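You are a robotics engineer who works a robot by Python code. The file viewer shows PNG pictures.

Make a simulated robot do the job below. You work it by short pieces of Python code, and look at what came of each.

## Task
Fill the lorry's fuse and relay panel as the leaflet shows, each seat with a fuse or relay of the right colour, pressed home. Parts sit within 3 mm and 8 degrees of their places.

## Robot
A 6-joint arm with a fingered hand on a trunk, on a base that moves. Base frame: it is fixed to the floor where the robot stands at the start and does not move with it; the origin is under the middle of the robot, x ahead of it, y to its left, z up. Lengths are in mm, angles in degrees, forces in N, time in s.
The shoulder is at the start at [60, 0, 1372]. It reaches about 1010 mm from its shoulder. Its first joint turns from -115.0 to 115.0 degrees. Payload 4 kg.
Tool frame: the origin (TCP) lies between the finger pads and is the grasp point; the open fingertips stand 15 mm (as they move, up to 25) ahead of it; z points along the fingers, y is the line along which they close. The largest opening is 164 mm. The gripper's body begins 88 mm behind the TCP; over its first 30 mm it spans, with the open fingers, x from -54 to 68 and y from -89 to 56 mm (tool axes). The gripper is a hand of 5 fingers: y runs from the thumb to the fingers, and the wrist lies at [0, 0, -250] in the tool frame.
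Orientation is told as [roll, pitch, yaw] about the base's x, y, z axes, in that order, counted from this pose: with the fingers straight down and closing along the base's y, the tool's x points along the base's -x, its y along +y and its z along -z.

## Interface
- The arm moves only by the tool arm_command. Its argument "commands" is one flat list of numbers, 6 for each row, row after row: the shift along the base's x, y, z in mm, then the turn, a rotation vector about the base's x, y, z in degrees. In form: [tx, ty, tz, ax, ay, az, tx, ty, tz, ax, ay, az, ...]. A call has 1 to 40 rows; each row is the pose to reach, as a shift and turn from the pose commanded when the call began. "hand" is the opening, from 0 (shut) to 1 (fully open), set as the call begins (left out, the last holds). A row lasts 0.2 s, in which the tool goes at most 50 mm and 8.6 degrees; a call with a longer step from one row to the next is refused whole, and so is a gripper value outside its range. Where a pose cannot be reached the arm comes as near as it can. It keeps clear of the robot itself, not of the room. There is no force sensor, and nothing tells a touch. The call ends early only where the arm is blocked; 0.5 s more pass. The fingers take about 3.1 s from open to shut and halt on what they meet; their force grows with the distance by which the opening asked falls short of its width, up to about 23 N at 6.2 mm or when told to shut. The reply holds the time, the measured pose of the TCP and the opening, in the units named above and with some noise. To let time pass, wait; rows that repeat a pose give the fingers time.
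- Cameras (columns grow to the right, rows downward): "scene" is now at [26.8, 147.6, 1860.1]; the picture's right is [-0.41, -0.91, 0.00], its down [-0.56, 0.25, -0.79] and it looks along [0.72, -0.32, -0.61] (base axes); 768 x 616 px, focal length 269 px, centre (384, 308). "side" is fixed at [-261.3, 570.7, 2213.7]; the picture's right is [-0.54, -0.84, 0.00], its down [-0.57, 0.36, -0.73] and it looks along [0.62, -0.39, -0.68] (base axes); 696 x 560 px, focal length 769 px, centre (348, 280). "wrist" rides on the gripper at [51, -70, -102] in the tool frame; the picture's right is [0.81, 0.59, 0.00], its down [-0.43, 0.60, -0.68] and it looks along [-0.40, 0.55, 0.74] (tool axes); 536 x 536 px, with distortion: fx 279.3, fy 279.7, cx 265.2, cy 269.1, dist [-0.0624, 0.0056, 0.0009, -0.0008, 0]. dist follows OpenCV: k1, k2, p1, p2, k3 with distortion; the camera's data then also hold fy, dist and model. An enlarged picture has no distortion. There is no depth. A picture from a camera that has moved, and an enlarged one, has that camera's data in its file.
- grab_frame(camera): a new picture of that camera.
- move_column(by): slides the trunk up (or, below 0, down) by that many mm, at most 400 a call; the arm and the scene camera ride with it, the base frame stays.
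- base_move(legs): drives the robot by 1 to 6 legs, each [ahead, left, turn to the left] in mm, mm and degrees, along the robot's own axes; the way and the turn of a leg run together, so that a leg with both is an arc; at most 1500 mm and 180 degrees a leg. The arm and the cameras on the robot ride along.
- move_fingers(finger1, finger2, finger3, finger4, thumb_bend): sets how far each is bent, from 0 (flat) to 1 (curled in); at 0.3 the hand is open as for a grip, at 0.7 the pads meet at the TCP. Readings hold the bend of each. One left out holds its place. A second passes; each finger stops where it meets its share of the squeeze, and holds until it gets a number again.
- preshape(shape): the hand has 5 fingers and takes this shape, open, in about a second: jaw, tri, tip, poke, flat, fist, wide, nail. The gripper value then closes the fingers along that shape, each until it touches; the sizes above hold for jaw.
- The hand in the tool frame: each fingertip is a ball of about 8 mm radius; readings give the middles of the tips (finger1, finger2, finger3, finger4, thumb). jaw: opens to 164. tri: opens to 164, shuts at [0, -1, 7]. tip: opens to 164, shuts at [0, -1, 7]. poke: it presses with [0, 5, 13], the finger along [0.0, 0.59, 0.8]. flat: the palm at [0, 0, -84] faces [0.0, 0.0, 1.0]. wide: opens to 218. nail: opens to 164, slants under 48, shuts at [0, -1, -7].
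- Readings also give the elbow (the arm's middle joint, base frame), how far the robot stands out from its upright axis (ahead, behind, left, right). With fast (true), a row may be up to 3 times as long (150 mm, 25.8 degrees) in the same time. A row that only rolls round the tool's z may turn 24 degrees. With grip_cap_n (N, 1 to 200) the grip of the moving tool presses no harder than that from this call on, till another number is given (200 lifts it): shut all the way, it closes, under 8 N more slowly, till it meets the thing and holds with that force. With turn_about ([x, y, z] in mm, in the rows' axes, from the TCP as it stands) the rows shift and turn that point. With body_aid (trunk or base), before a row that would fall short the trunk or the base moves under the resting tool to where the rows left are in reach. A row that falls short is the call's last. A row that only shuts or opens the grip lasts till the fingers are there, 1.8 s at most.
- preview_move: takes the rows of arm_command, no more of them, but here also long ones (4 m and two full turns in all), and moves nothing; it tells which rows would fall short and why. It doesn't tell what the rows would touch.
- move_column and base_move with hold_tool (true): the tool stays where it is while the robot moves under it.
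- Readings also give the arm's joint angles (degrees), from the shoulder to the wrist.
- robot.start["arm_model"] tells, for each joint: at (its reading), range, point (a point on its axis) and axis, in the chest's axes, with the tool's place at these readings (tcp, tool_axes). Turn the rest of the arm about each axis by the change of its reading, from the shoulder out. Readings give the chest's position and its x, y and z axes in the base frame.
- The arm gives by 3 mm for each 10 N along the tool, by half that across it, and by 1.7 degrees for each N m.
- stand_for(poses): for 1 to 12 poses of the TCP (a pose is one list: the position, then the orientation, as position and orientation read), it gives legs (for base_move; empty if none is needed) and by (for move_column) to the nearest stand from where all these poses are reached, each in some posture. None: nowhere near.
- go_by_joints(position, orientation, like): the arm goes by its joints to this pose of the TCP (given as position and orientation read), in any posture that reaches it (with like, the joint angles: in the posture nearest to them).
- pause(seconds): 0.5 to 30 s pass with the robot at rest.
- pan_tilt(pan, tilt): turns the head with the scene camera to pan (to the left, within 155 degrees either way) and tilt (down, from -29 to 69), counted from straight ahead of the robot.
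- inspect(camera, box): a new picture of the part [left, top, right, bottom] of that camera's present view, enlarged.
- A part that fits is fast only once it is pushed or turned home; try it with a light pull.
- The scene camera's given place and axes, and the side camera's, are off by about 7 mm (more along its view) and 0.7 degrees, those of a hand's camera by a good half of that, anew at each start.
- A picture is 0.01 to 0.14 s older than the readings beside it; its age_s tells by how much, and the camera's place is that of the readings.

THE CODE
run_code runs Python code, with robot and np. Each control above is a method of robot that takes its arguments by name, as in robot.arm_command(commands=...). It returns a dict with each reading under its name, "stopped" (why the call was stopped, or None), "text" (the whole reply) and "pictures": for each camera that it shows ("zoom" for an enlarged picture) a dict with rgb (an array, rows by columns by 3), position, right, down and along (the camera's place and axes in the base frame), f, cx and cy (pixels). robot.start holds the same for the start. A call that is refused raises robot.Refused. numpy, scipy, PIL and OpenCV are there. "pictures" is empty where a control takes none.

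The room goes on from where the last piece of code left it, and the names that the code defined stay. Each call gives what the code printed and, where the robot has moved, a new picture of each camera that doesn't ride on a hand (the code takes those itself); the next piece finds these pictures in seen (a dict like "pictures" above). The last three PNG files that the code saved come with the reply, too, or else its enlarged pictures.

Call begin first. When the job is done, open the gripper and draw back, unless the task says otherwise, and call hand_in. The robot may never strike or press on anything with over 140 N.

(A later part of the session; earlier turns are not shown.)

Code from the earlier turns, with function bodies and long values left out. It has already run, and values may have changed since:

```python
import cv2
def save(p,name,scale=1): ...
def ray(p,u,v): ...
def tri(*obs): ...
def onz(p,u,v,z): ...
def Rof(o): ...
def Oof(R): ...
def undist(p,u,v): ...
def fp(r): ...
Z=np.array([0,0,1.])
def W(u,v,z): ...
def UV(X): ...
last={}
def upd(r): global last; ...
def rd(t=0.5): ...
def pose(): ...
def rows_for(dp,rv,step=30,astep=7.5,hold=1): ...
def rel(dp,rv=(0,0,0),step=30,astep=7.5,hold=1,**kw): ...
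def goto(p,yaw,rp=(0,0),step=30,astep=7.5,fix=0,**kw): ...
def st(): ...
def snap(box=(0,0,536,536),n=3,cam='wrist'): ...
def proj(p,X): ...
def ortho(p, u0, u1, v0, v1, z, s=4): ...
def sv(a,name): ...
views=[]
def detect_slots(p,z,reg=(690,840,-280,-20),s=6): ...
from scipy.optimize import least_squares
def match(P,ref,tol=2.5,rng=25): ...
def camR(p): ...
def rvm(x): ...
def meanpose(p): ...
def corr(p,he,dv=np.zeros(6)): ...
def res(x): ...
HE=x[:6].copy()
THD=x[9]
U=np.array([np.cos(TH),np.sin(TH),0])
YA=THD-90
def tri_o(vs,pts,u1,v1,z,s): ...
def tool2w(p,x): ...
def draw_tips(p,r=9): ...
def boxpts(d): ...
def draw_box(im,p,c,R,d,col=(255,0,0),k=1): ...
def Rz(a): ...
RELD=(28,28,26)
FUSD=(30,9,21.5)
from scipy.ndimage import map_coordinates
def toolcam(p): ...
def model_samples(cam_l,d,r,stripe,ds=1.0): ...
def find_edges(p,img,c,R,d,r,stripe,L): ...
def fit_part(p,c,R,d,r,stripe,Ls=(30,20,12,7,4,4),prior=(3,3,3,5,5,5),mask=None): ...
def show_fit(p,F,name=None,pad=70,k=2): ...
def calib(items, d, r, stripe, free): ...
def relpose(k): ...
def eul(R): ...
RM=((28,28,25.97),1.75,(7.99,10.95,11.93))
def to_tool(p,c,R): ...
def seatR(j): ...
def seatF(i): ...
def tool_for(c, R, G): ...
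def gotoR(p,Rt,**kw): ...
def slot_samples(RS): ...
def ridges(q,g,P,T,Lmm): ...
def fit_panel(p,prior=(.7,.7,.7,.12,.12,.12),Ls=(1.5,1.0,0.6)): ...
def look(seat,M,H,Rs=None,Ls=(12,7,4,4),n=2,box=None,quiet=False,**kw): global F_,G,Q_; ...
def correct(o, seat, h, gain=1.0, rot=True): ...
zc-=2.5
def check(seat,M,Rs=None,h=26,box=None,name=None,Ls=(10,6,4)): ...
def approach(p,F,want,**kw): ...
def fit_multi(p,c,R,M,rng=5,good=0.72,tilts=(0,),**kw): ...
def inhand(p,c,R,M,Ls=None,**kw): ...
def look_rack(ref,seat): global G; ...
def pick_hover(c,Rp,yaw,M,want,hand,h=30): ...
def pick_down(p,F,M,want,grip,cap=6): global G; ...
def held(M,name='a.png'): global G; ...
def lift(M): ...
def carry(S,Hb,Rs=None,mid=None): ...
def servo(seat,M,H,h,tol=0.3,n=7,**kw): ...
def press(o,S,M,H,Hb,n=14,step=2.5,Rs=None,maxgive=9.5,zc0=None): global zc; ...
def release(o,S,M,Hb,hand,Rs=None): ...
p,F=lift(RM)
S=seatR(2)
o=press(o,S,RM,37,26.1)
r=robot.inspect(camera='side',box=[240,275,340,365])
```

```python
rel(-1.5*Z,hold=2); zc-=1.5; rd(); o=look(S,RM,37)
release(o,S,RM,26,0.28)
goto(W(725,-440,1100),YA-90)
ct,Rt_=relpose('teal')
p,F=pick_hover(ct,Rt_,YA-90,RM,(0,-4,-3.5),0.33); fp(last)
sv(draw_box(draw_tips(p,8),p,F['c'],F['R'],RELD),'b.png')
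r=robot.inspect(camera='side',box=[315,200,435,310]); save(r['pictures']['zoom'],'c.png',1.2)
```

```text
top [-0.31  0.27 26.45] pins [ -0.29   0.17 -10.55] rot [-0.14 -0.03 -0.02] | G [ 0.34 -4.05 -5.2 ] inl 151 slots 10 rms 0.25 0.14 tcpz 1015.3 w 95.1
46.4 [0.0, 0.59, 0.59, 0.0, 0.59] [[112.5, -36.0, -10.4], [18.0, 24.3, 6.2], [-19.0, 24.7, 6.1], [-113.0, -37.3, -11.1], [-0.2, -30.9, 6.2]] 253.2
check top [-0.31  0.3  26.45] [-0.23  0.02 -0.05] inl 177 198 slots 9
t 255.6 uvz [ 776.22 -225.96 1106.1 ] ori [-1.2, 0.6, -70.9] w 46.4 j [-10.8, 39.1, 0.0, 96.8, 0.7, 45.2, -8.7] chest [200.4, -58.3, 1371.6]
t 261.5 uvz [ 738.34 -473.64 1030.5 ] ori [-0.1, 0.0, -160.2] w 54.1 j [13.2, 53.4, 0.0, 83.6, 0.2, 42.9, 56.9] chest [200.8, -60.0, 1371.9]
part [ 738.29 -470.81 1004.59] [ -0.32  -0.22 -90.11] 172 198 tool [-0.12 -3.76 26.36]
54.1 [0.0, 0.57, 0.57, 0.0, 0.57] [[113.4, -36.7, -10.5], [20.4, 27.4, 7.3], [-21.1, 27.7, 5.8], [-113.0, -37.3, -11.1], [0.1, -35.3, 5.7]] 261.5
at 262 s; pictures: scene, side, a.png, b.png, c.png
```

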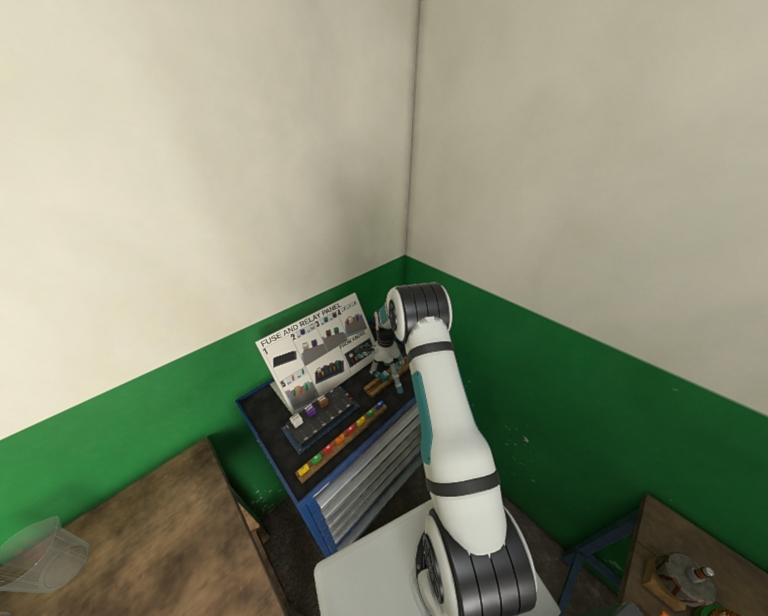

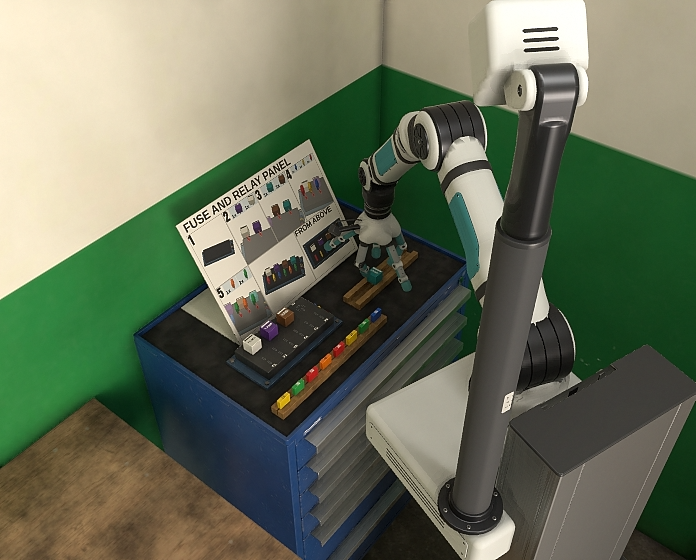

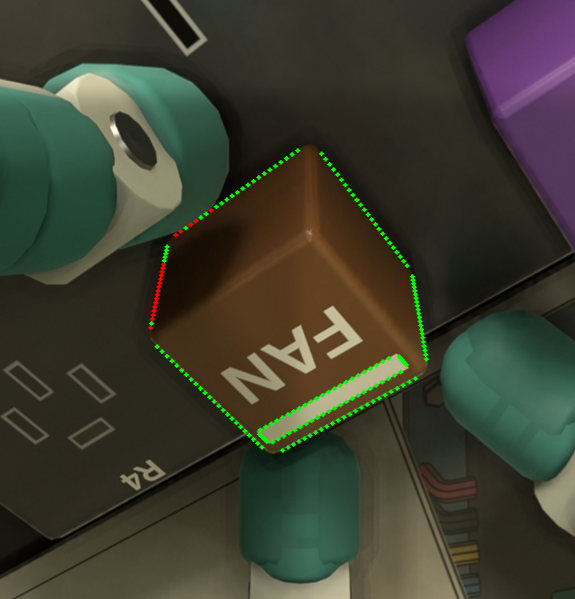

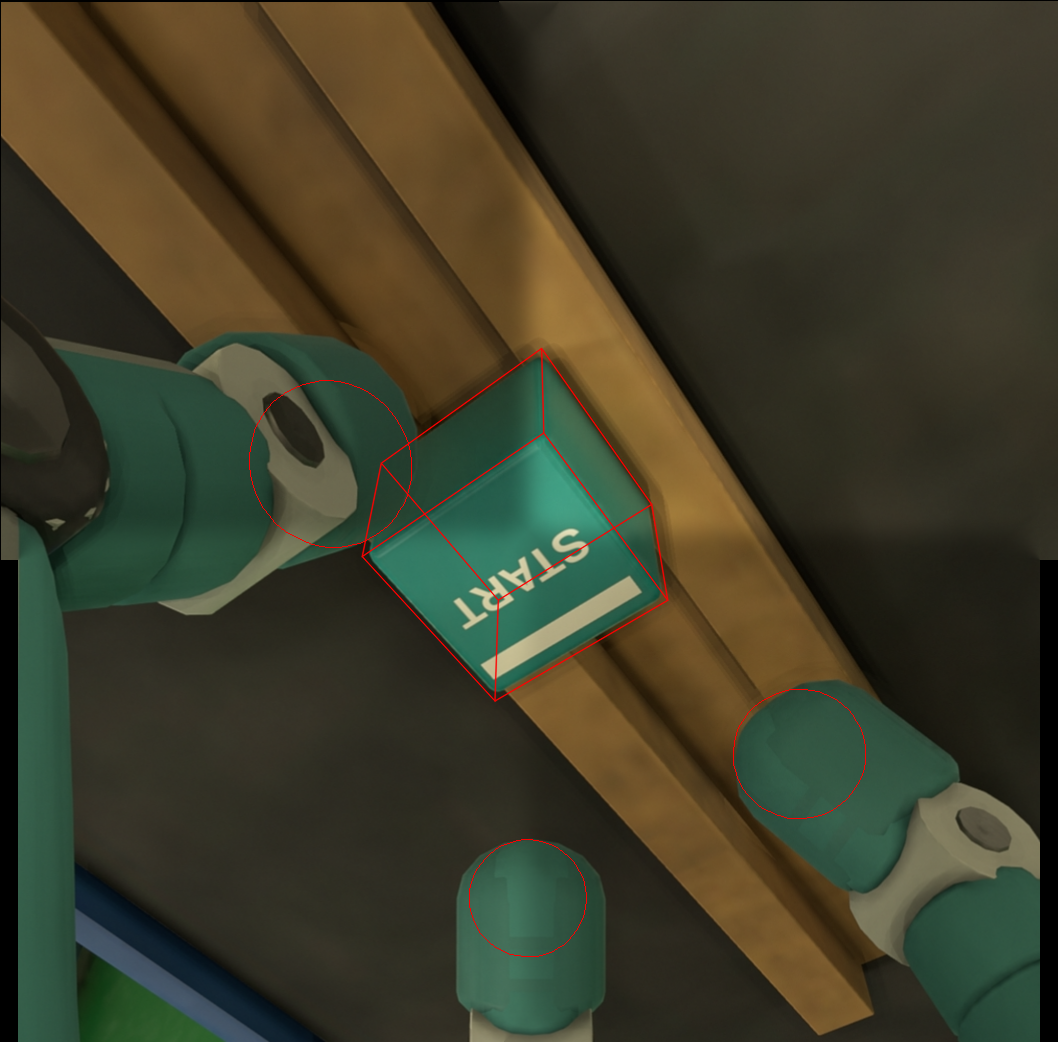

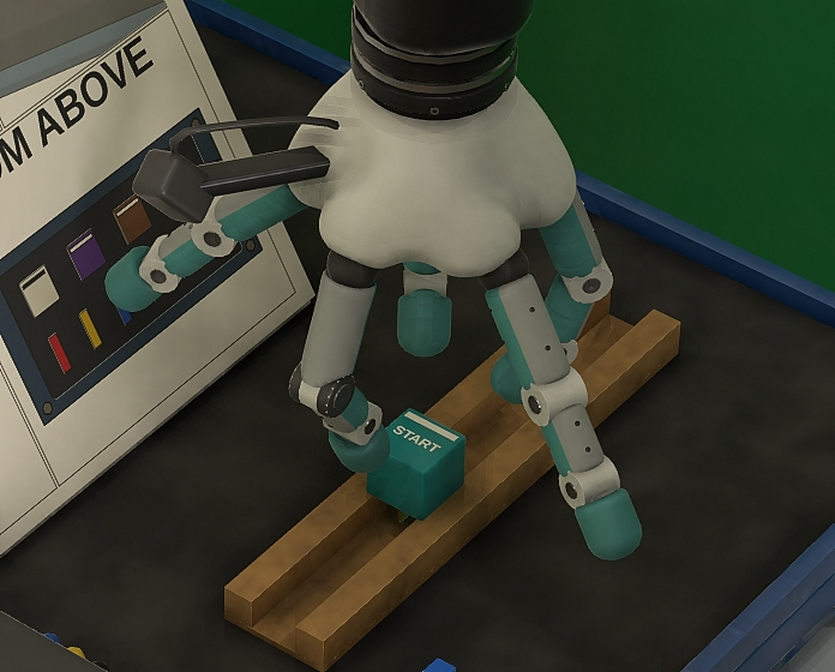

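```python
p,F=pick_down(p,F,RM,(0,-4,-3.5),0.10)
rel([0,0,3],hold=4,grip_cap_n=200); rd(1); fp(last)
p,F=lift(RM); assert F['inl']>120
upd(robot.move_fingers(finger1=0.0,finger4=0.0)); rd(1); fp(last)
rel([0,0,35]); goto(W(730,-440,1095),YA)
S=seatR(3); carry(S,26); o=servo(S,RM,37,2.5); fp(last)
save(Q_,'b.png')
r=robot.inspect(camera='side',box=[260,265,360,355]); save(r['pictures']['zoom'],'c.png',1.2)
```

```text
before [ 0.4  -3.34 -4.45] 187
54.1 [0.0, 0.57, 0.57, 0.0, 0.57] [[113.4, -36.7, -10.5], [20.4, 27.4, 7.3], [-21.1, 27.7, 5.8], [-113.0, -37.3, -11.1], [0.1, -35.3, 5.7]] 263.7
28.2 [0.27, 0.63, 0.63, 0.27, 0.63] [[88.8, -29.5, 5.2], [12.9, 18.6, 6.7], [-13.2, 18.2, 5.5], [-89.6, -29.6, 4.9], [-0.3, -21.6, 7.5]] 266.9
held [ 0.2  -2.91 -4.9 ] [  0.2   -0.68 -89.53] 161 198
28.4 [0.27, 0.64, 0.64, 0.27, 0.63] [[88.8, -28.7, 4.5], [11.2, 16.4, 5.7], [-12.1, 17.0, 5.8], [-89.9, -29.1, 5.8], [-0.1, -21.3, 6.6]] 269.0
28.3 [0.27, 0.64, 0.64, 0.27, 0.63] [[88.8, -28.7, 4.5], [11.2, 16.4, 5.7], [-12.1, 17.0, 5.8], [-89.9, -29.1, 5.8], [-0.1, -21.3, 6.6]] 272.1
held [ 0.28 -3.25 -5.44] [ -0.49  -1.23 -89.31] 161 198
98.3 [0.03, 0.64, 0.64, 0.09, 0.63] [[110.4, -36.2, -9.6], [11.2, 16.4, 5.7], [-12.1, 17.0, 5.8], [-109.6, -36.5, -9.9], [-0.1, -21.3, 6.6]] 274.1
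target [ 804.87 -278.03 1079.64] [ -1.33   0.5  -70.89]
t 283.1 uvz [ 804.6  -277.38 1044.7 ] ori [-1.4, 0.7, -71.1] w 98.3 j [-6.4, 50.7, 0.0, 86.2, 0.6, 44.5, -12.8] chest [200.4, -57.4, 1371.4]
top [ 1.15  0.64 56.59] pins [ 0.98  1.03 19.6 ] rot [ 0.61  0.26 -0.19] | G [ 0.26 -3.35 -5.55] inl 143 slots 8 rms 0.26 0.11 tcpz 1045.1 w 98.3
top [ 0.14 -0.24 38.95] pins [ 0.19 -0.3   1.95] rot [-0.09 -0.08  0.05] | G [ 0.28 -3.37 -5.59] inl 145 slots 6 rms 0.25 0.09 tcpz 1027.4 w 98.3
top [ 0.17 -0.25 38.98] pins [ 0.2  -0.32  1.98] rot [-0.1  -0.05  0.05] | G [ 0.28 -3.36 -5.58] inl 144 slots 6 rms 0.25 0.09 tcpz 1027.5 w 98.3
top [ 0.11  0.36 39.82] pins [0.17 0.28 2.82] rot [-0.12 -0.1   0.  ] | G [ 0.31 -3.4  -5.62] inl 152 slots 6 rms 0.32 0.09 tcpz 1028.3 w 98.3
top [ 0.13  0.36 39.83] pins [0.18 0.28 2.83] rot [-0.12 -0.08 -0.01] | G [ 0.31 -3.39 -5.62] inl 152 slots 6 rms 0.33 0.09 tcpz 1028.3 w 98.3
top [ 0.21 -0.57 39.55] pins [ 0.23 -0.64  2.55] rot [-0.11 -0.04  0.11] | G [ 0.25 -3.33 -5.53] inl 152 slots 7 rms 0.27 0.10 tcpz 1028.1 w 98.3
top [ 0.16  0.06 39.42] pins [0.18 0.   2.42] rot [-0.1  -0.04  0.03] | G [ 0.29 -3.38 -5.6 ] inl 145 slots 6 rms 0.26 0.09 tcpz 1027.9 w 98.3
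98.3 [0.03, 0.64, 0.64, 0.09, 0.63] [[110.4, -36.2, -9.6], [11.2, 16.4, 5.7], [-12.1, 17.0, 5.8], [-109.6, -36.5, -9.9], [-0.1, -21.3, 6.6]] 290.6
at 291 s; pictures: scene, side, a.png, b.png, c.png
```

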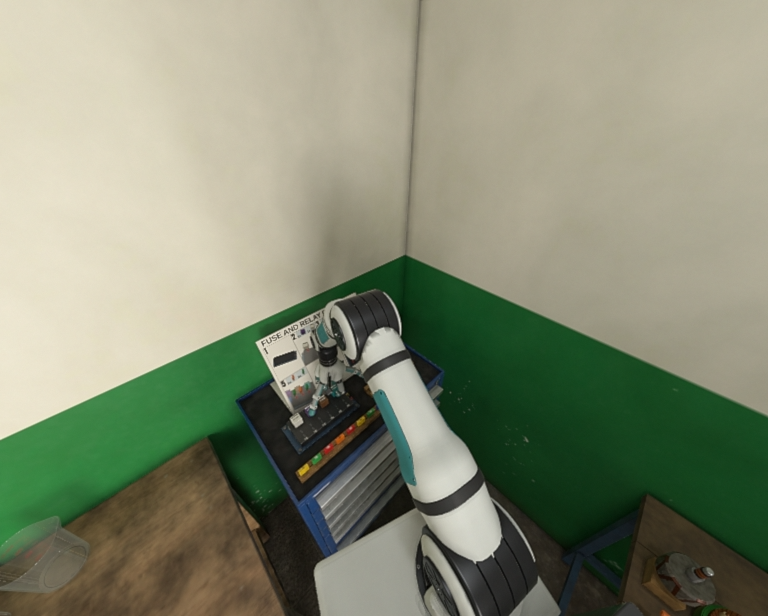

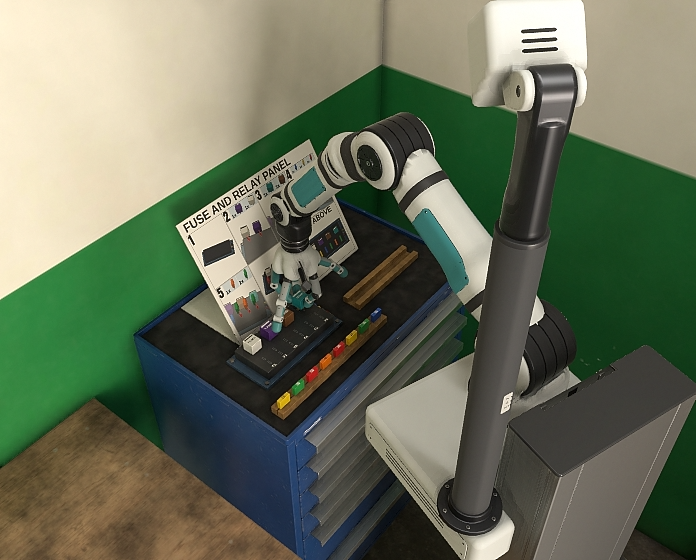

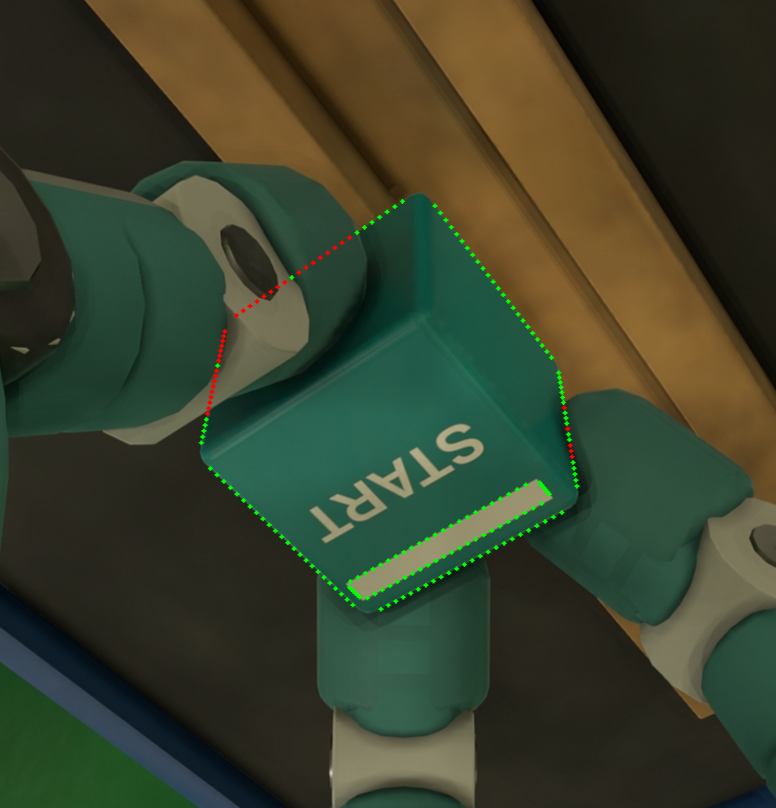

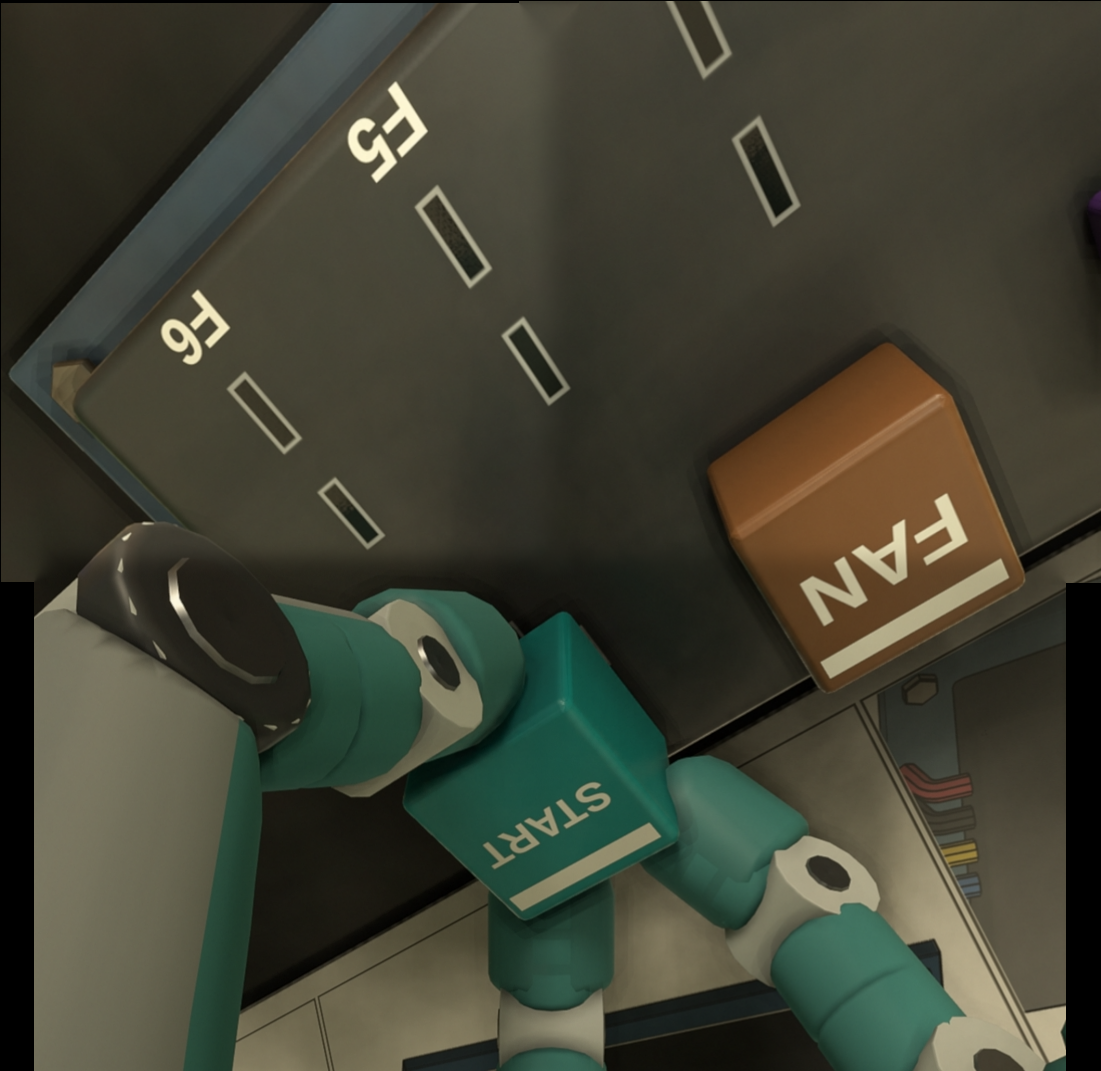

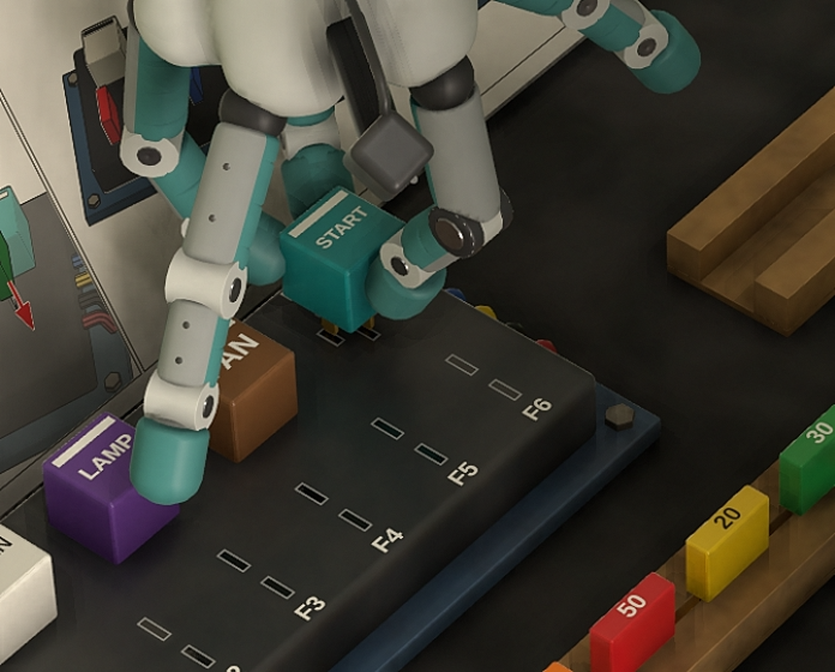

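```python
o=press(o,S,RM,37,26.2); fp(last)
r=robot.inspect(camera='side',box=[260,265,360,355]); save(r['pictures']['zoom'],'c.png',1.2)
```

```text
top [ 0.1  -0.15 36.46] pins [ 0.08 -0.22 -0.54] rot [-0.11  0.02  0.04] | G [ 0.27 -3.34 -5.56] inl 153 slots 6 rms 0.25 0.09 tcpz 1025.0 w 98.3
     give -0.4
top [-0.47 -0.21 35.27] pins [-0.37  0.22 -1.72] rot [ 0.67 -0.14  0.08] | G [ 0.18 -3.33 -5.68] inl 158 slots 6 rms 0.31 0.09 tcpz 1023.7 w 98.3
     give 0.8
top [-0.02 -0.11 33.76] pins [-0.34  0.23 -3.24] rot [0.52 0.48 0.07] | G [ 0.19 -3.28 -5.87] inl 157 slots 6 rms 0.26 0.10 tcpz 1022.0 w 98.3
     give 1.6
top [-0.1   0.26 32.6 ] pins [-0.43  0.24 -4.39] rot [-0.04  0.5  -0.04] | G [ 0.26 -3.28 -6.01] inl 155 slots 6 rms 0.27 0.10 tcpz 1020.7 w 98.3
     give 2.8
top [ 0.07  0.41 31.75] pins [-0.36  0.24 -5.25] rot [-0.25  0.68 -0.  ] | G [ 0.27 -3.19 -6.24] inl 156 slots 6 rms 0.29 0.10 tcpz 1019.6 w 98.3
     give 4.2
top [ 0.33  0.36 30.9 ] pins [-0.4   0.24 -6.09] rot [-0.19  1.13 -0.03] | G [ 0.26 -3.22 -6.52] inl 156 slots 6 rms 0.28 0.10 tcpz 1018.5 w 98.2
     give 5.6
top [-0.   -0.07 27.33] pins [-0.43  0.27 -9.66] rot [0.53 0.66 0.04] | G [ 0.16 -3.29 -6.43] inl 151 slots 6 rms 0.23 0.10 tcpz 1015.0 w 98.2
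     give 4.6
top [-0.22  0.23 26.65] pins [ -0.43   0.25 -10.35] rot [0.03 0.32 0.15] | G [ 0.24 -3.6  -6.69] inl 143 slots 6 rms 0.28 0.11 tcpz 1014.0 w 98.2
     give 6.1
top [-0.44  0.23 26.6 ] pins [ -0.41   0.26 -10.4 ] rot [ 0.04 -0.04  0.17] | G [ 0.32 -3.79 -6.96] inl 151 slots 6 rms 0.36 0.11 tcpz 1013.7 w 98.2
     give 8.3
home
98.2 [0.03, 0.65, 0.65, 0.09, 0.63] [[110.4, -36.2, -9.6], [11.2, 16.4, 5.7], [-11.9, 16.5, 5.2], [-109.6, -36.5, -9.9], [-0.2, -21.8, 6.0]] 301.4
at 301 s; pictures: scene, side, c.png
```

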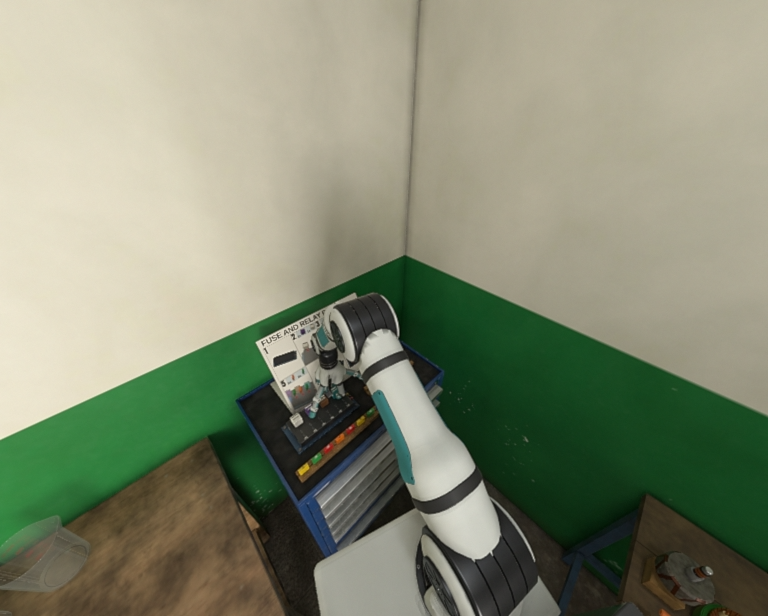

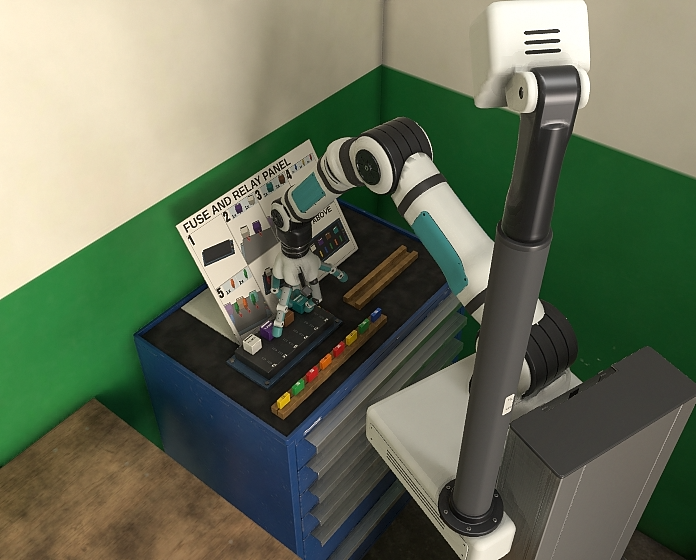

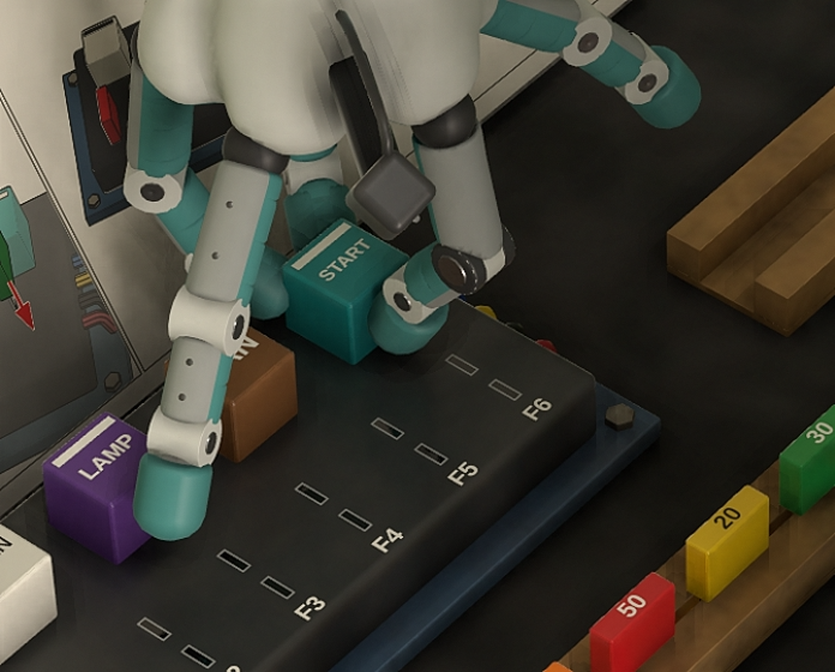

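```python
release(o,S,RM,26,0.28)
FV={'y1':-60.73,'g1':-104.75,'r1':-148.75,'o':-192.75,'r2':-236.75,'y2':-280.75,'g2':-324.75,'b':-368.75}
def fusepose(k): return W(658.64,FV[k],999.55),Rz(THD+90)
cf,Rf=fusepose('r1')
goto(cf+Z*100+2*U,YA,hand=0.17); goto(cf+Z*30+2*U,YA,fix=1); rd(); st(); fp(last)
pf0=corr(snap((150,60,420,330),2),HE)
im=draw_tips(pf0,8)
for k in ('g1','r1','o'): draw_box(im,pf0,*fusepose(k),FUSD,(255,255,255))
sv(im,'b.png')
r=robot.inspect(camera='side',box=[255,300,365,420]); save(r['pictures']['zoom'],'c.png',1.2)
```

```text
44.5 [0.0, 0.59, 0.59, 0.02, 0.59] [[112.3, -36.1, -9.8], [17.9, 25.4, 7.0], [-17.3, 25.6, 7.6], [-110.4, -36.2, -7.8], [0.0, -30.3, 7.1]] 305.7
check top [-0.36  0.27 26.42] [-0.11  0.1   0.04] inl 195 198 slots 5
t 308.1 uvz [ 775.28 -275.88 1104.  ] ori [-1.2, 0.0, -70.8] w 44.5 j [-6.0, 40.4, 0.0, 95.0, -0.2, 45.6, -13.0] chest [200.5, -58.5, 1371.0]
t 312.2 uvz [ 660.62 -147.24 1029.8 ] ori [-0.2, 0.0, -69.9] w 27.6 j [-18.9, 35.7, 0.0, 120.5, 0.1, 23.9, -1.1] chest [200.2, -57.6, 1371.5]
27.6 [0.0, 0.63, 0.63, 0.0, 0.63] [[110.7, -36.0, -9.4], [12.6, 17.7, 6.9], [-12.7, 18.2, 5.8], [-113.1, -37.4, -11.1], [0.4, -21.9, 7.3]] 312.2
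at 312 s; pictures: scene, side, a.png, b.png, c.png
```

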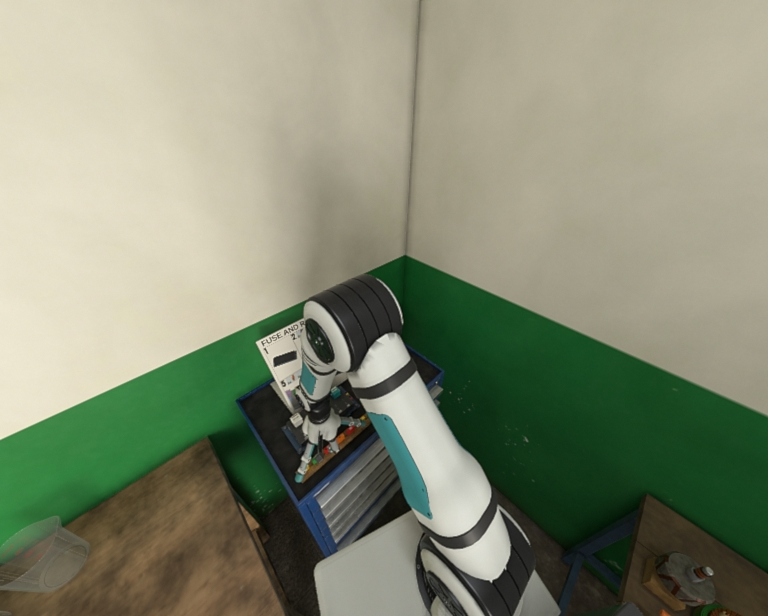

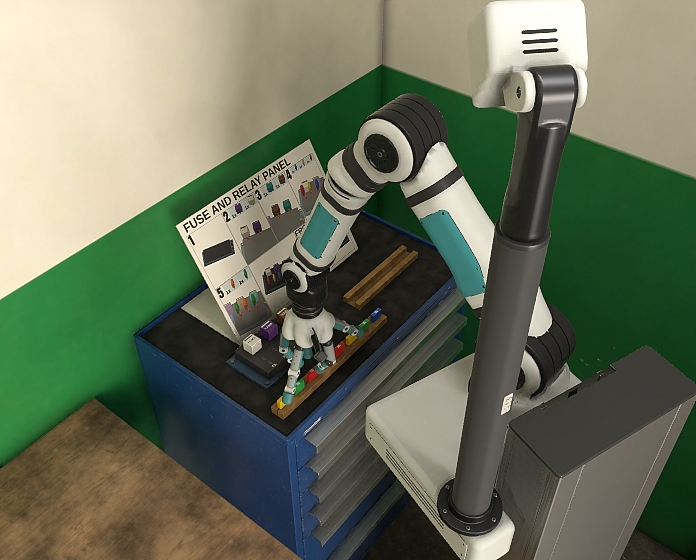

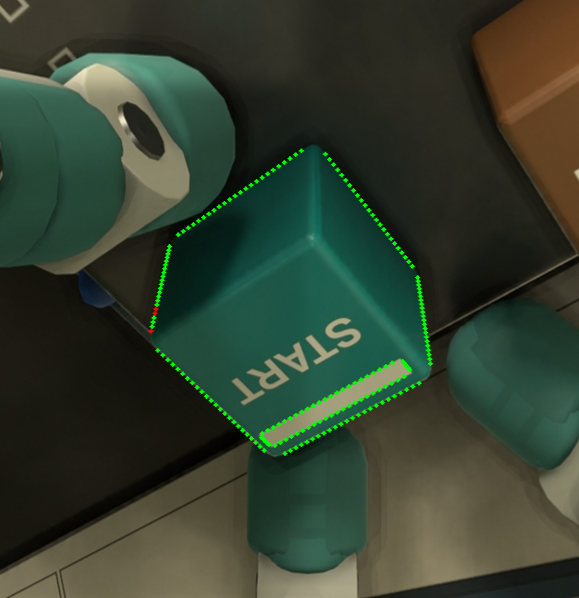

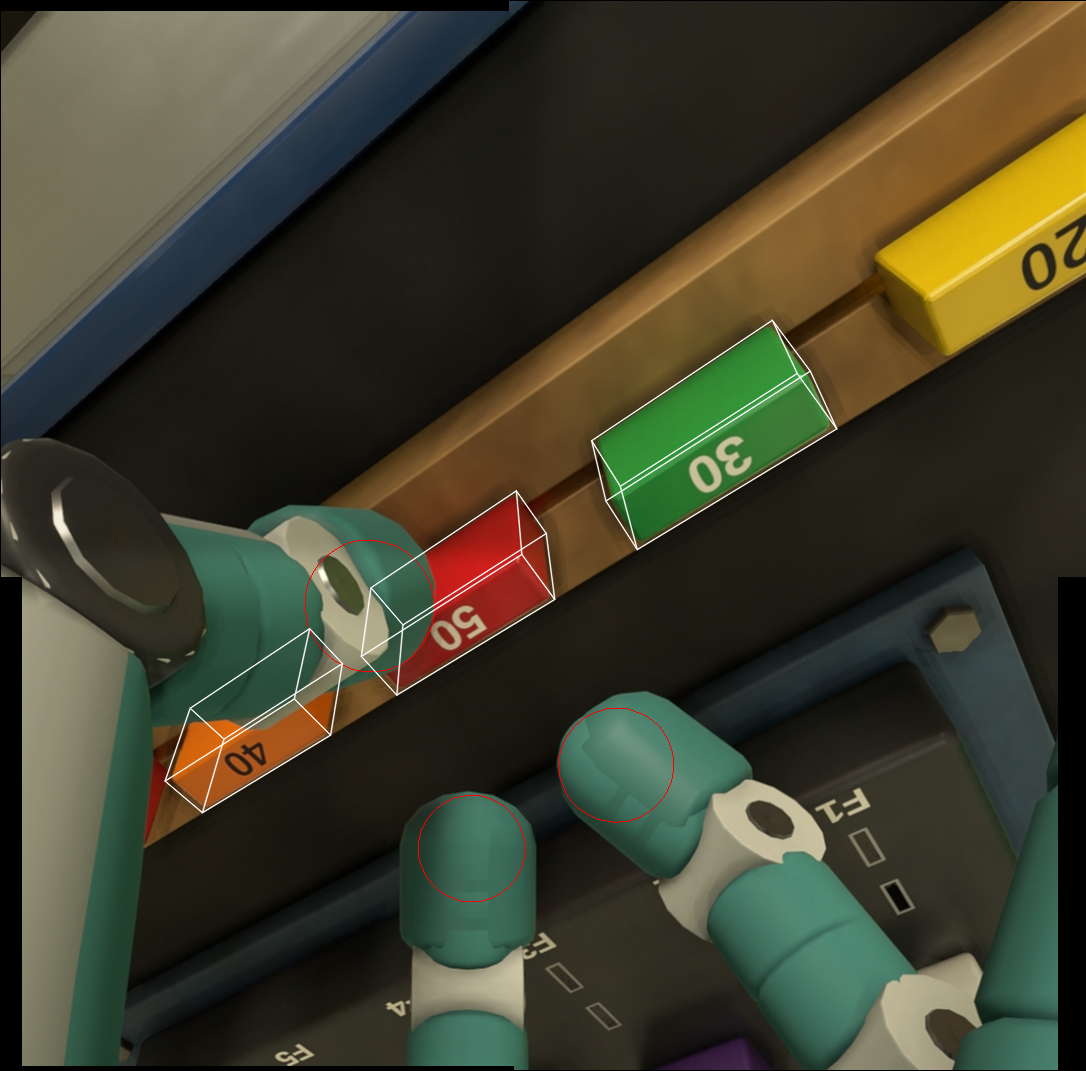

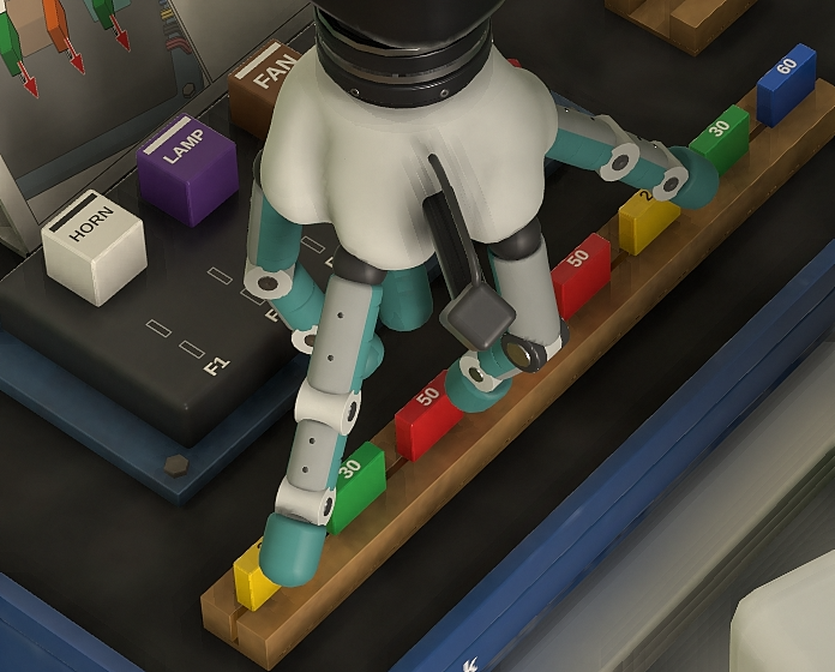

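```python
cv_=[fit_panel(corr(views[i],HE)) for i in (0,3,4,5,6,7,8,9)]+[fit_panel(pf0)]
print([q['pf']['slots'] for q in cv_])
par=np.array([30,9,21.5,1.0,658.64,-60.75,999.55]); imgs=[cv2.GaussianBlur(q['rgb'].astype(np.float32),(0,0),0.8) for q in cv_]
for L in (5,4,3,3):
    data=[]
    for q,img in zip(cv_,imgs):
        for k in range(8):
            c=W(par[4],par[5]-44*k,par[6]); x=proj(q,c)
            if (c-q['position'])@q['along']<50 or x.min()<60 or x[0]>img.shape[1]-60 or x[1]>img.shape[0]-60: continue
            P,n,e,ok,K,b=find_edges(q,img,c,Rf,par[:3],par[3],None,L); _,T,N,_=model_samples(Rf.T@(q['position']-c),par[:3],par[3],None)
            ok&=b>8
            if ok.mean()>0.6: data.append((q,k,P,N,n,e,ok))
    def f(x):
        qq=par+x; out=[]
        for q,k,P,N,n,e,ok in data:
            Pn=(P-par[3]*N-[0,0,-par[2]/2])/(par[:3]/2-par[3])*(qq[:3]/2-qq[3])+[0,0,-qq[2]/2]+qq[3]*N
            rr=((proj(q,W(qq[4],qq[5]-44*k,qq[6])+Pn@Rf.T)-e)*n).sum(1)[ok]/0.4; out.append(np.sign(rr)*np.sqrt(np.log1p(rr**2)))
        return np.concatenate(out)
    so=least_squares(f,np.zeros(7)); par=par+so.x; print(par,len(data),np.median(abs(so.fun)))
FM=(tuple(par[:3]),par[3],None)
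for k in ('g1','r1'):
    F=fit_part(cv_[-1],*fusepose(k),*FM,Ls=(6,4,4)); print(UV(F['c']),eul(F['R']),F['inl'],F['n'],F['sd'])
show_fit(pf0,F,'a.png')
```

```text
[27, 26, 21, 27, 25, 23, 24, 28, 4]
[ 29.17   8.85  21.78   1.11 658.73 -60.72 999.76] 57 0.5341399946833876
[ 29.17   8.85  21.78   1.13 658.73 -60.72 999.77] 57 0.5113627730353565
[ 29.18   8.86  21.78   1.13 658.72 -60.72 999.77] 57 0.4985761287128895
[ 29.18   8.86  21.78   1.13 658.72 -60.72 999.77] 57 0.498864117506286
[ 658.82 -104.76  999.65] [ 0.33  0.14 90.08] 90 102 [0.07 0.03 0.13 0.13 0.13 0.16]
[ 660.1  -149.33  998.2 ] [ 2.33 -0.67 90.41] 72 102 [0.17 0.05 0.27 0.21 0.22 0.18]
at 312 s; pictures: a.png
```

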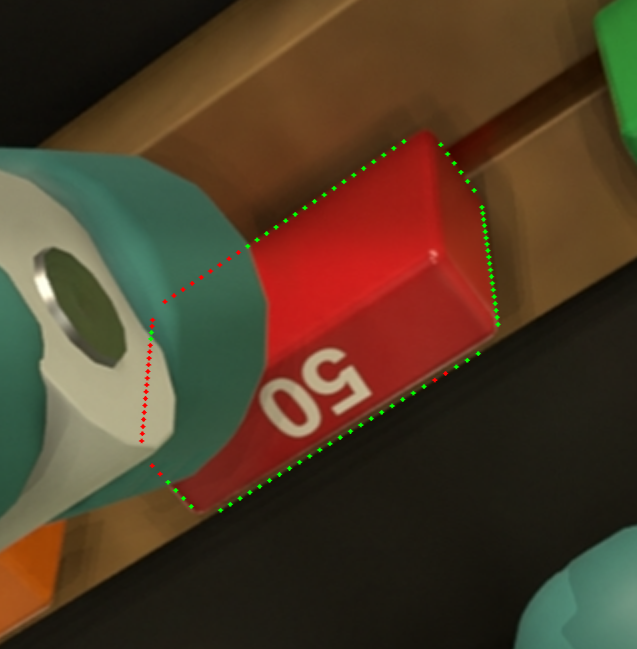

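```python
_ms=model_samples
def model_samples(cam_l,d,r,stripe,ds=1.0):
    if not isinstance(stripe,dict): return _ms(cam_l,d,r,stripe,ds)
    P,T,N,K=_ms(cam_l,d,r,None,0.7)
    if 'P' in stripe: return np.r_[P,stripe['P']],np.r_[T,stripe['T']],np.r_[N,stripe['N']],np.r_[K,np.ones(len(stripe['P']),int)]
    return P,T,N,K
def objness(rgb,hue):
    h=cv2.cvtColor(np.ascontiguousarray(rgb/255.,dtype=np.float32).reshape(1,-1,3),cv2.COLOR_RGB2HSV)[0]
    dh=(h[:,0]-hue[0]+180)%360-180
    return (np.exp(-0.5*(dh/hue[1])**4)*np.clip((h[:,1]-hue[2])/0.12,0,1)).reshape(rgb.shape[:-1])
_fe=find_edges
def find_edges(p,img,c,R,d,r,stripe,L):
    if not isinstance(stripe,dict): return _fe(p,img,c,R,d,r,stripe,L)
    P,T,N,K=model_samples(R.T@(p['position']-c),d,r,stripe)
    x=proj(p,c+P@R.T); t=proj(p,c+(P+0.1*T)@R.T)-x; t/=np.linalg.norm(t,axis=1)[:,None]; n=np.c_[-t[:,1],t[:,0]]
    o=proj(p,c+(P+0.1*N)@R.T)-x; n*=np.sign((n*o).sum(1))[:,None]
    s=np.arange(-L-4,L+4.01,0.5); prof=0; sp=np.where(K==0,1.5,0.5)[:,None]
    for k in (-2,-1,0,1,2):
        q=x[:,None]+s[None,:,None]*n[:,None]+(k*sp*t)[:,None]
        prof=prof+np.stack([map_coordinates(img[...,ch],[q[...,1],q[...,0]],order=1,mode='nearest') for ch in range(3)],-1)/5
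    g=np.linalg.norm(prof[:,10:-6]-prof[:,6:-10],axis=2); ss=s[8:-8]
    ob=objness(prof,stripe['hue']); sil=np.clip(ob[:,:-16]-ob[:,16:],0,1)
    lum=prof.mean(2); pol=np.sign(lum[:,6:-10]-lum[:,10:-6])*stripe.get('pol',1)>0
    wgt=np.where((K==0)[:,None],sil,pol*1.0)
    wgt=np.maximum(wgt,0); 
    gw=g*cv2.dilate(wgt.astype(np.float32),np.ones((1,3),np.uint8))*np.exp(-0.5*(ss/(L*0.9))**2); i=gw[:,1:-1].argmax(1)+1; j=np.arange(len(i))
    a,b,c_=g[j,i-1],g[j,i],g[j,i+1]; off=np.clip(0.5*(a-c_)/np.minimum(a-2*b+c_,-1e-6),-1,1)
    e=x+(ss[i]+0.5*off)[:,None]*n
    ok=(b>4)&(wgt[j,i]>0.3)&(x[:,0]>L)&(x[:,1]>L)&(x[:,0]<img.shape[1]-L)&(x[:,1]<img.shape[0]-L)
    return P,n,e,ok,K,b
def top_img(p,c,R,s=30,hx=8,hy=3.6):
    xs=np.arange(-hx,hx,1/s); ys=np.arange(-hy,hy,1/s); X,Y=np.meshgrid(xs,ys)
    m=proj(p,c+np.stack([X,Y,0*X],-1)@R.T).astype(np.float32); return cv2.remap(p['rgb'],m[...,0],m[...,1],cv2.INTER_CUBIC),xs,ys
def text_model(p,c,R,hue,pol):
    im,xs,ys=top_img(p,c,R); g=cv2.GaussianBlur(im.astype(np.float32).mean(2),(0,0),1.5)*pol
    lo=np.median(g); hi=np.percentile(g,95); m=(g>(lo+hi)/2).astype(np.uint8)
    gx=cv2.Sobel(g,cv2.CV_32F,1,0,ksize=7); gy=cv2.Sobel(g,cv2.CV_32F,0,1,ksize=7)
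    cs,_=cv2.findContours(m,cv2.RETR_LIST,cv2.CHAIN_APPROX_NONE); P=[];T=[];N=[]
    for cc in cs:
        cc=cc[:,0]
        if len(cc)<80: continue
        for x_,y_ in cc[::24]:
            if min(x_,y_)<3 or x_>len(xs)-4 or y_>len(ys)-4: continue
            n=-np.array([gx[y_,x_],gy[y_,x_],0]); n/=np.linalg.norm(n); P.append(np.array([xs[x_],ys[y_],0])+n*0.016);N.append(n);T.append([-n[1],n[0],0])
    return dict(hue=hue,pol=pol,P=np.array(P),T=np.array(T),N=np.array(N)),im
HUE={'r':((1,11,0.45),1),'y':((48,8,0.6),-1),'b':((218,20,0.3),1),'g':((120,20,0.35),1),'o':((22,6,0.65),-1)}
FD=(29.18,8.86,21.78); FRAD=1.13; ZF=999.77
def fusepose(k): return W(658.72,FV[k],ZF),Rz(THD+90)
UPR=dict(prior=(1.5,1.5,1.5,0.15,0.15,0.3))
M0=(FD,FRAD,dict(hue=HUE['r'][0]))
cf,Rf=fusepose('r1')
F=fit_part(pf0,cf,Rf,*M0,Ls=(12,8,4,4),**UPR); print(UV(F['c']),eul(F['R']),F['inl'],F['n'],to_tool(pf0,F['c'],F['R'])[0])
WANT=(0,-1.5,-1.0)
d=approach(pf0,F,WANT); print(UV(d)); rel(d*[1,1,0.3],step=10); rel(Z*d[2]*0.7,step=10); rd(); st()
p=corr(snap((180,150,360,330),2),HE); F=fit_part(p,F['c'],F['R'],*M0,Ls=(15,10,6,4,4),**UPR); G=to_tool(p,F['c'],F['R']); print(UV(F['c']),eul(F['R']),F['inl'],F['n'],G[0])
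tm,im=text_model(p,F['c'],F['R'],*HUE['r']); sv(im[::-1],'b.png'); FM=(FD,FRAD,tm)
F=fit_part(p,F['c'],F['R'],*FM,Ls=(6,4,4)); print(UV(F['c']),eul(F['R']),F['inl'],F['n'],F['sd']); show_fit(p,F,'a.png',pad=120)
```

```text
[ 657.54 -148.04 1002.65] [ 0.16  0.03 90.19] 86 142 [-0.66 -2.7  27.73]
[ -1.29  -0.66 -28.72]
t 314.3 uvz [ 659.14 -148.41 1003.2 ] ori [-0.2, 0.0, -69.9] w 27.6 j [-18.7, 39.8, 0.0, 119.5, 0.1, 20.8, -1.3] chest [200.3, -57.6, 1371.5]
[ 658.41 -148.2  1000.31] [ 0.09  0.06 89.9 ] 127 142 [ 0.09 -0.12  3.02]
[ 658.4  -148.19 1000.32] [ 0.07  0.09 89.88] 187 202 [0.06 0.02 0.08 0.06 0.08 0.07]
at 314 s; pictures: scene, side, b.png, a.png
```

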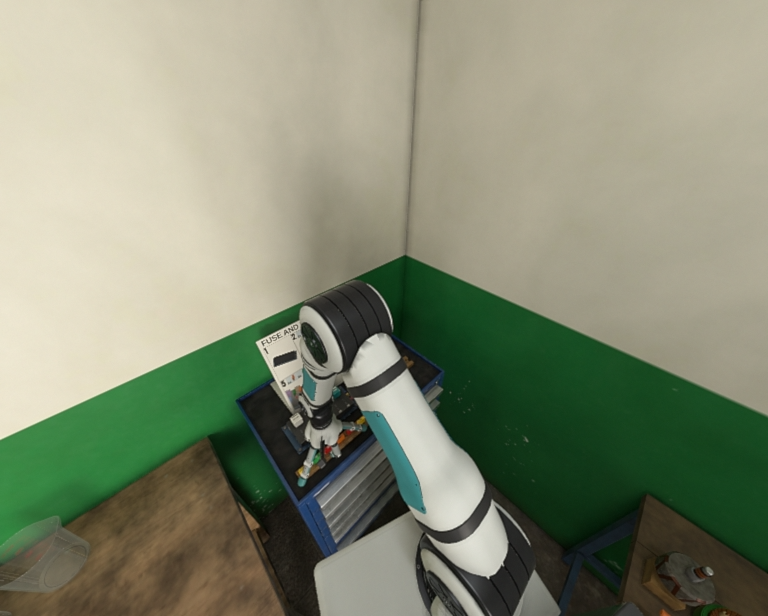

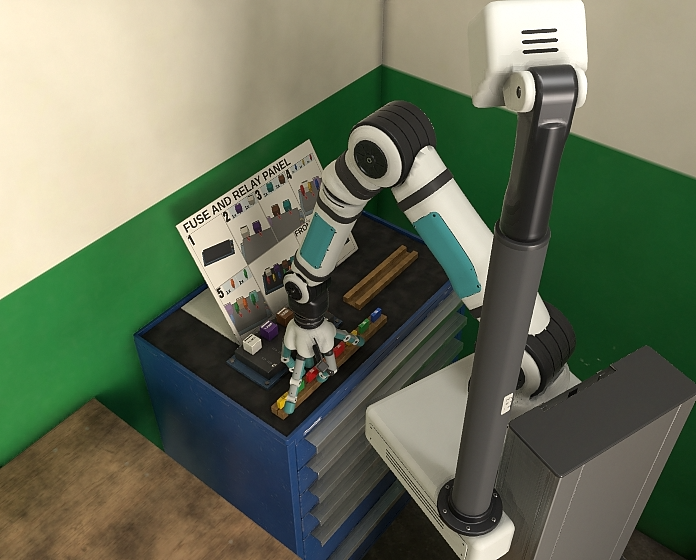

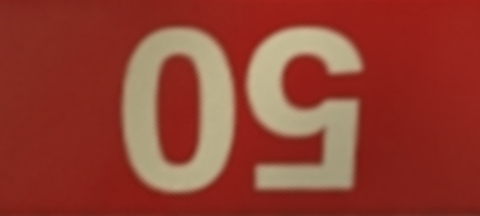

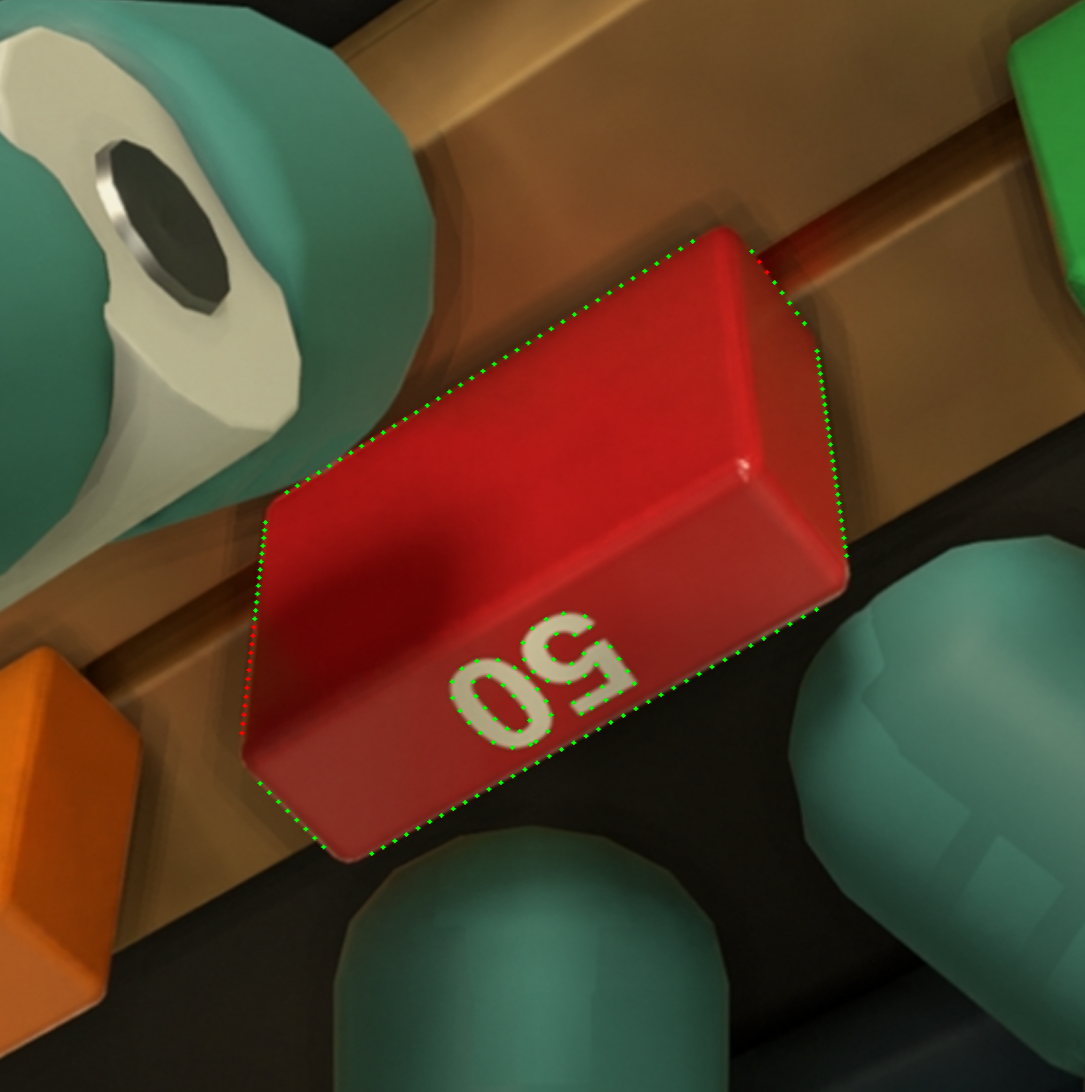

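```python
d=approach(p,F,WANT); print(UV(d)); rel(d,hold=2); rd(); st()
HB=(180,150,360,330)
def held(M,name='a.png'):
    global G
    p=corr(snap(HB,2),HE); F=inhand(p,*G,M,good=0.65); G=(F['c'],F['R']); print('held',F['c'],eul(p['Rt']@F['R']),F['inl'],F['n'],'sd',F['sd']); show_fit(p,F,name,pad=200,k=1); return p,F
G=(np.array(WANT,float),G[1]); p,F=held(FM)
upd(robot.arm_command(commands=[0,0,0,0,0,0]*3,hand=0.0,grip_cap_n=6)); rd(1.5); fp(last)
p,F=held(FM,'b.png')
r=robot.inspect(camera='side',box=[265,330,355,420]); save(r['pictures']['zoom'],'c.png',1.2)
```

```text
[ 1.36  0.11 -4.01]
t 315.5 uvz [ 660.99 -149.18  998.1 ] ori [-0.2, 0.0, -69.9] w 27.6 j [-18.7, 40.5, 0.0, 119.1, 0.1, 20.4, -1.3] chest [200.3, -57.6, 1371.5]
held [ 0.24 -1.19 -1.46] [ 0.01  0.11 89.92] 192 202 sd [0.03 0.05 0.07 0.06 0.07 0.06]
7.7 [0.19, 0.69, 0.68, 0.27, 0.68] [[97.0, -30.9, 1.7], [6.8, 9.2, 6.1], [-7.1, 9.6, 5.6], [-89.9, -29.7, 5.5], [-0.3, -11.0, 7.3]] 318.7
held [-0.01 -1.1  -1.86] [-0.94  1.46 91.96] 147 202 sd [0.05 0.07 0.1  0.1  0.11 0.11]
at 319 s; pictures: scene, side, a.png, b.png, c.png
```

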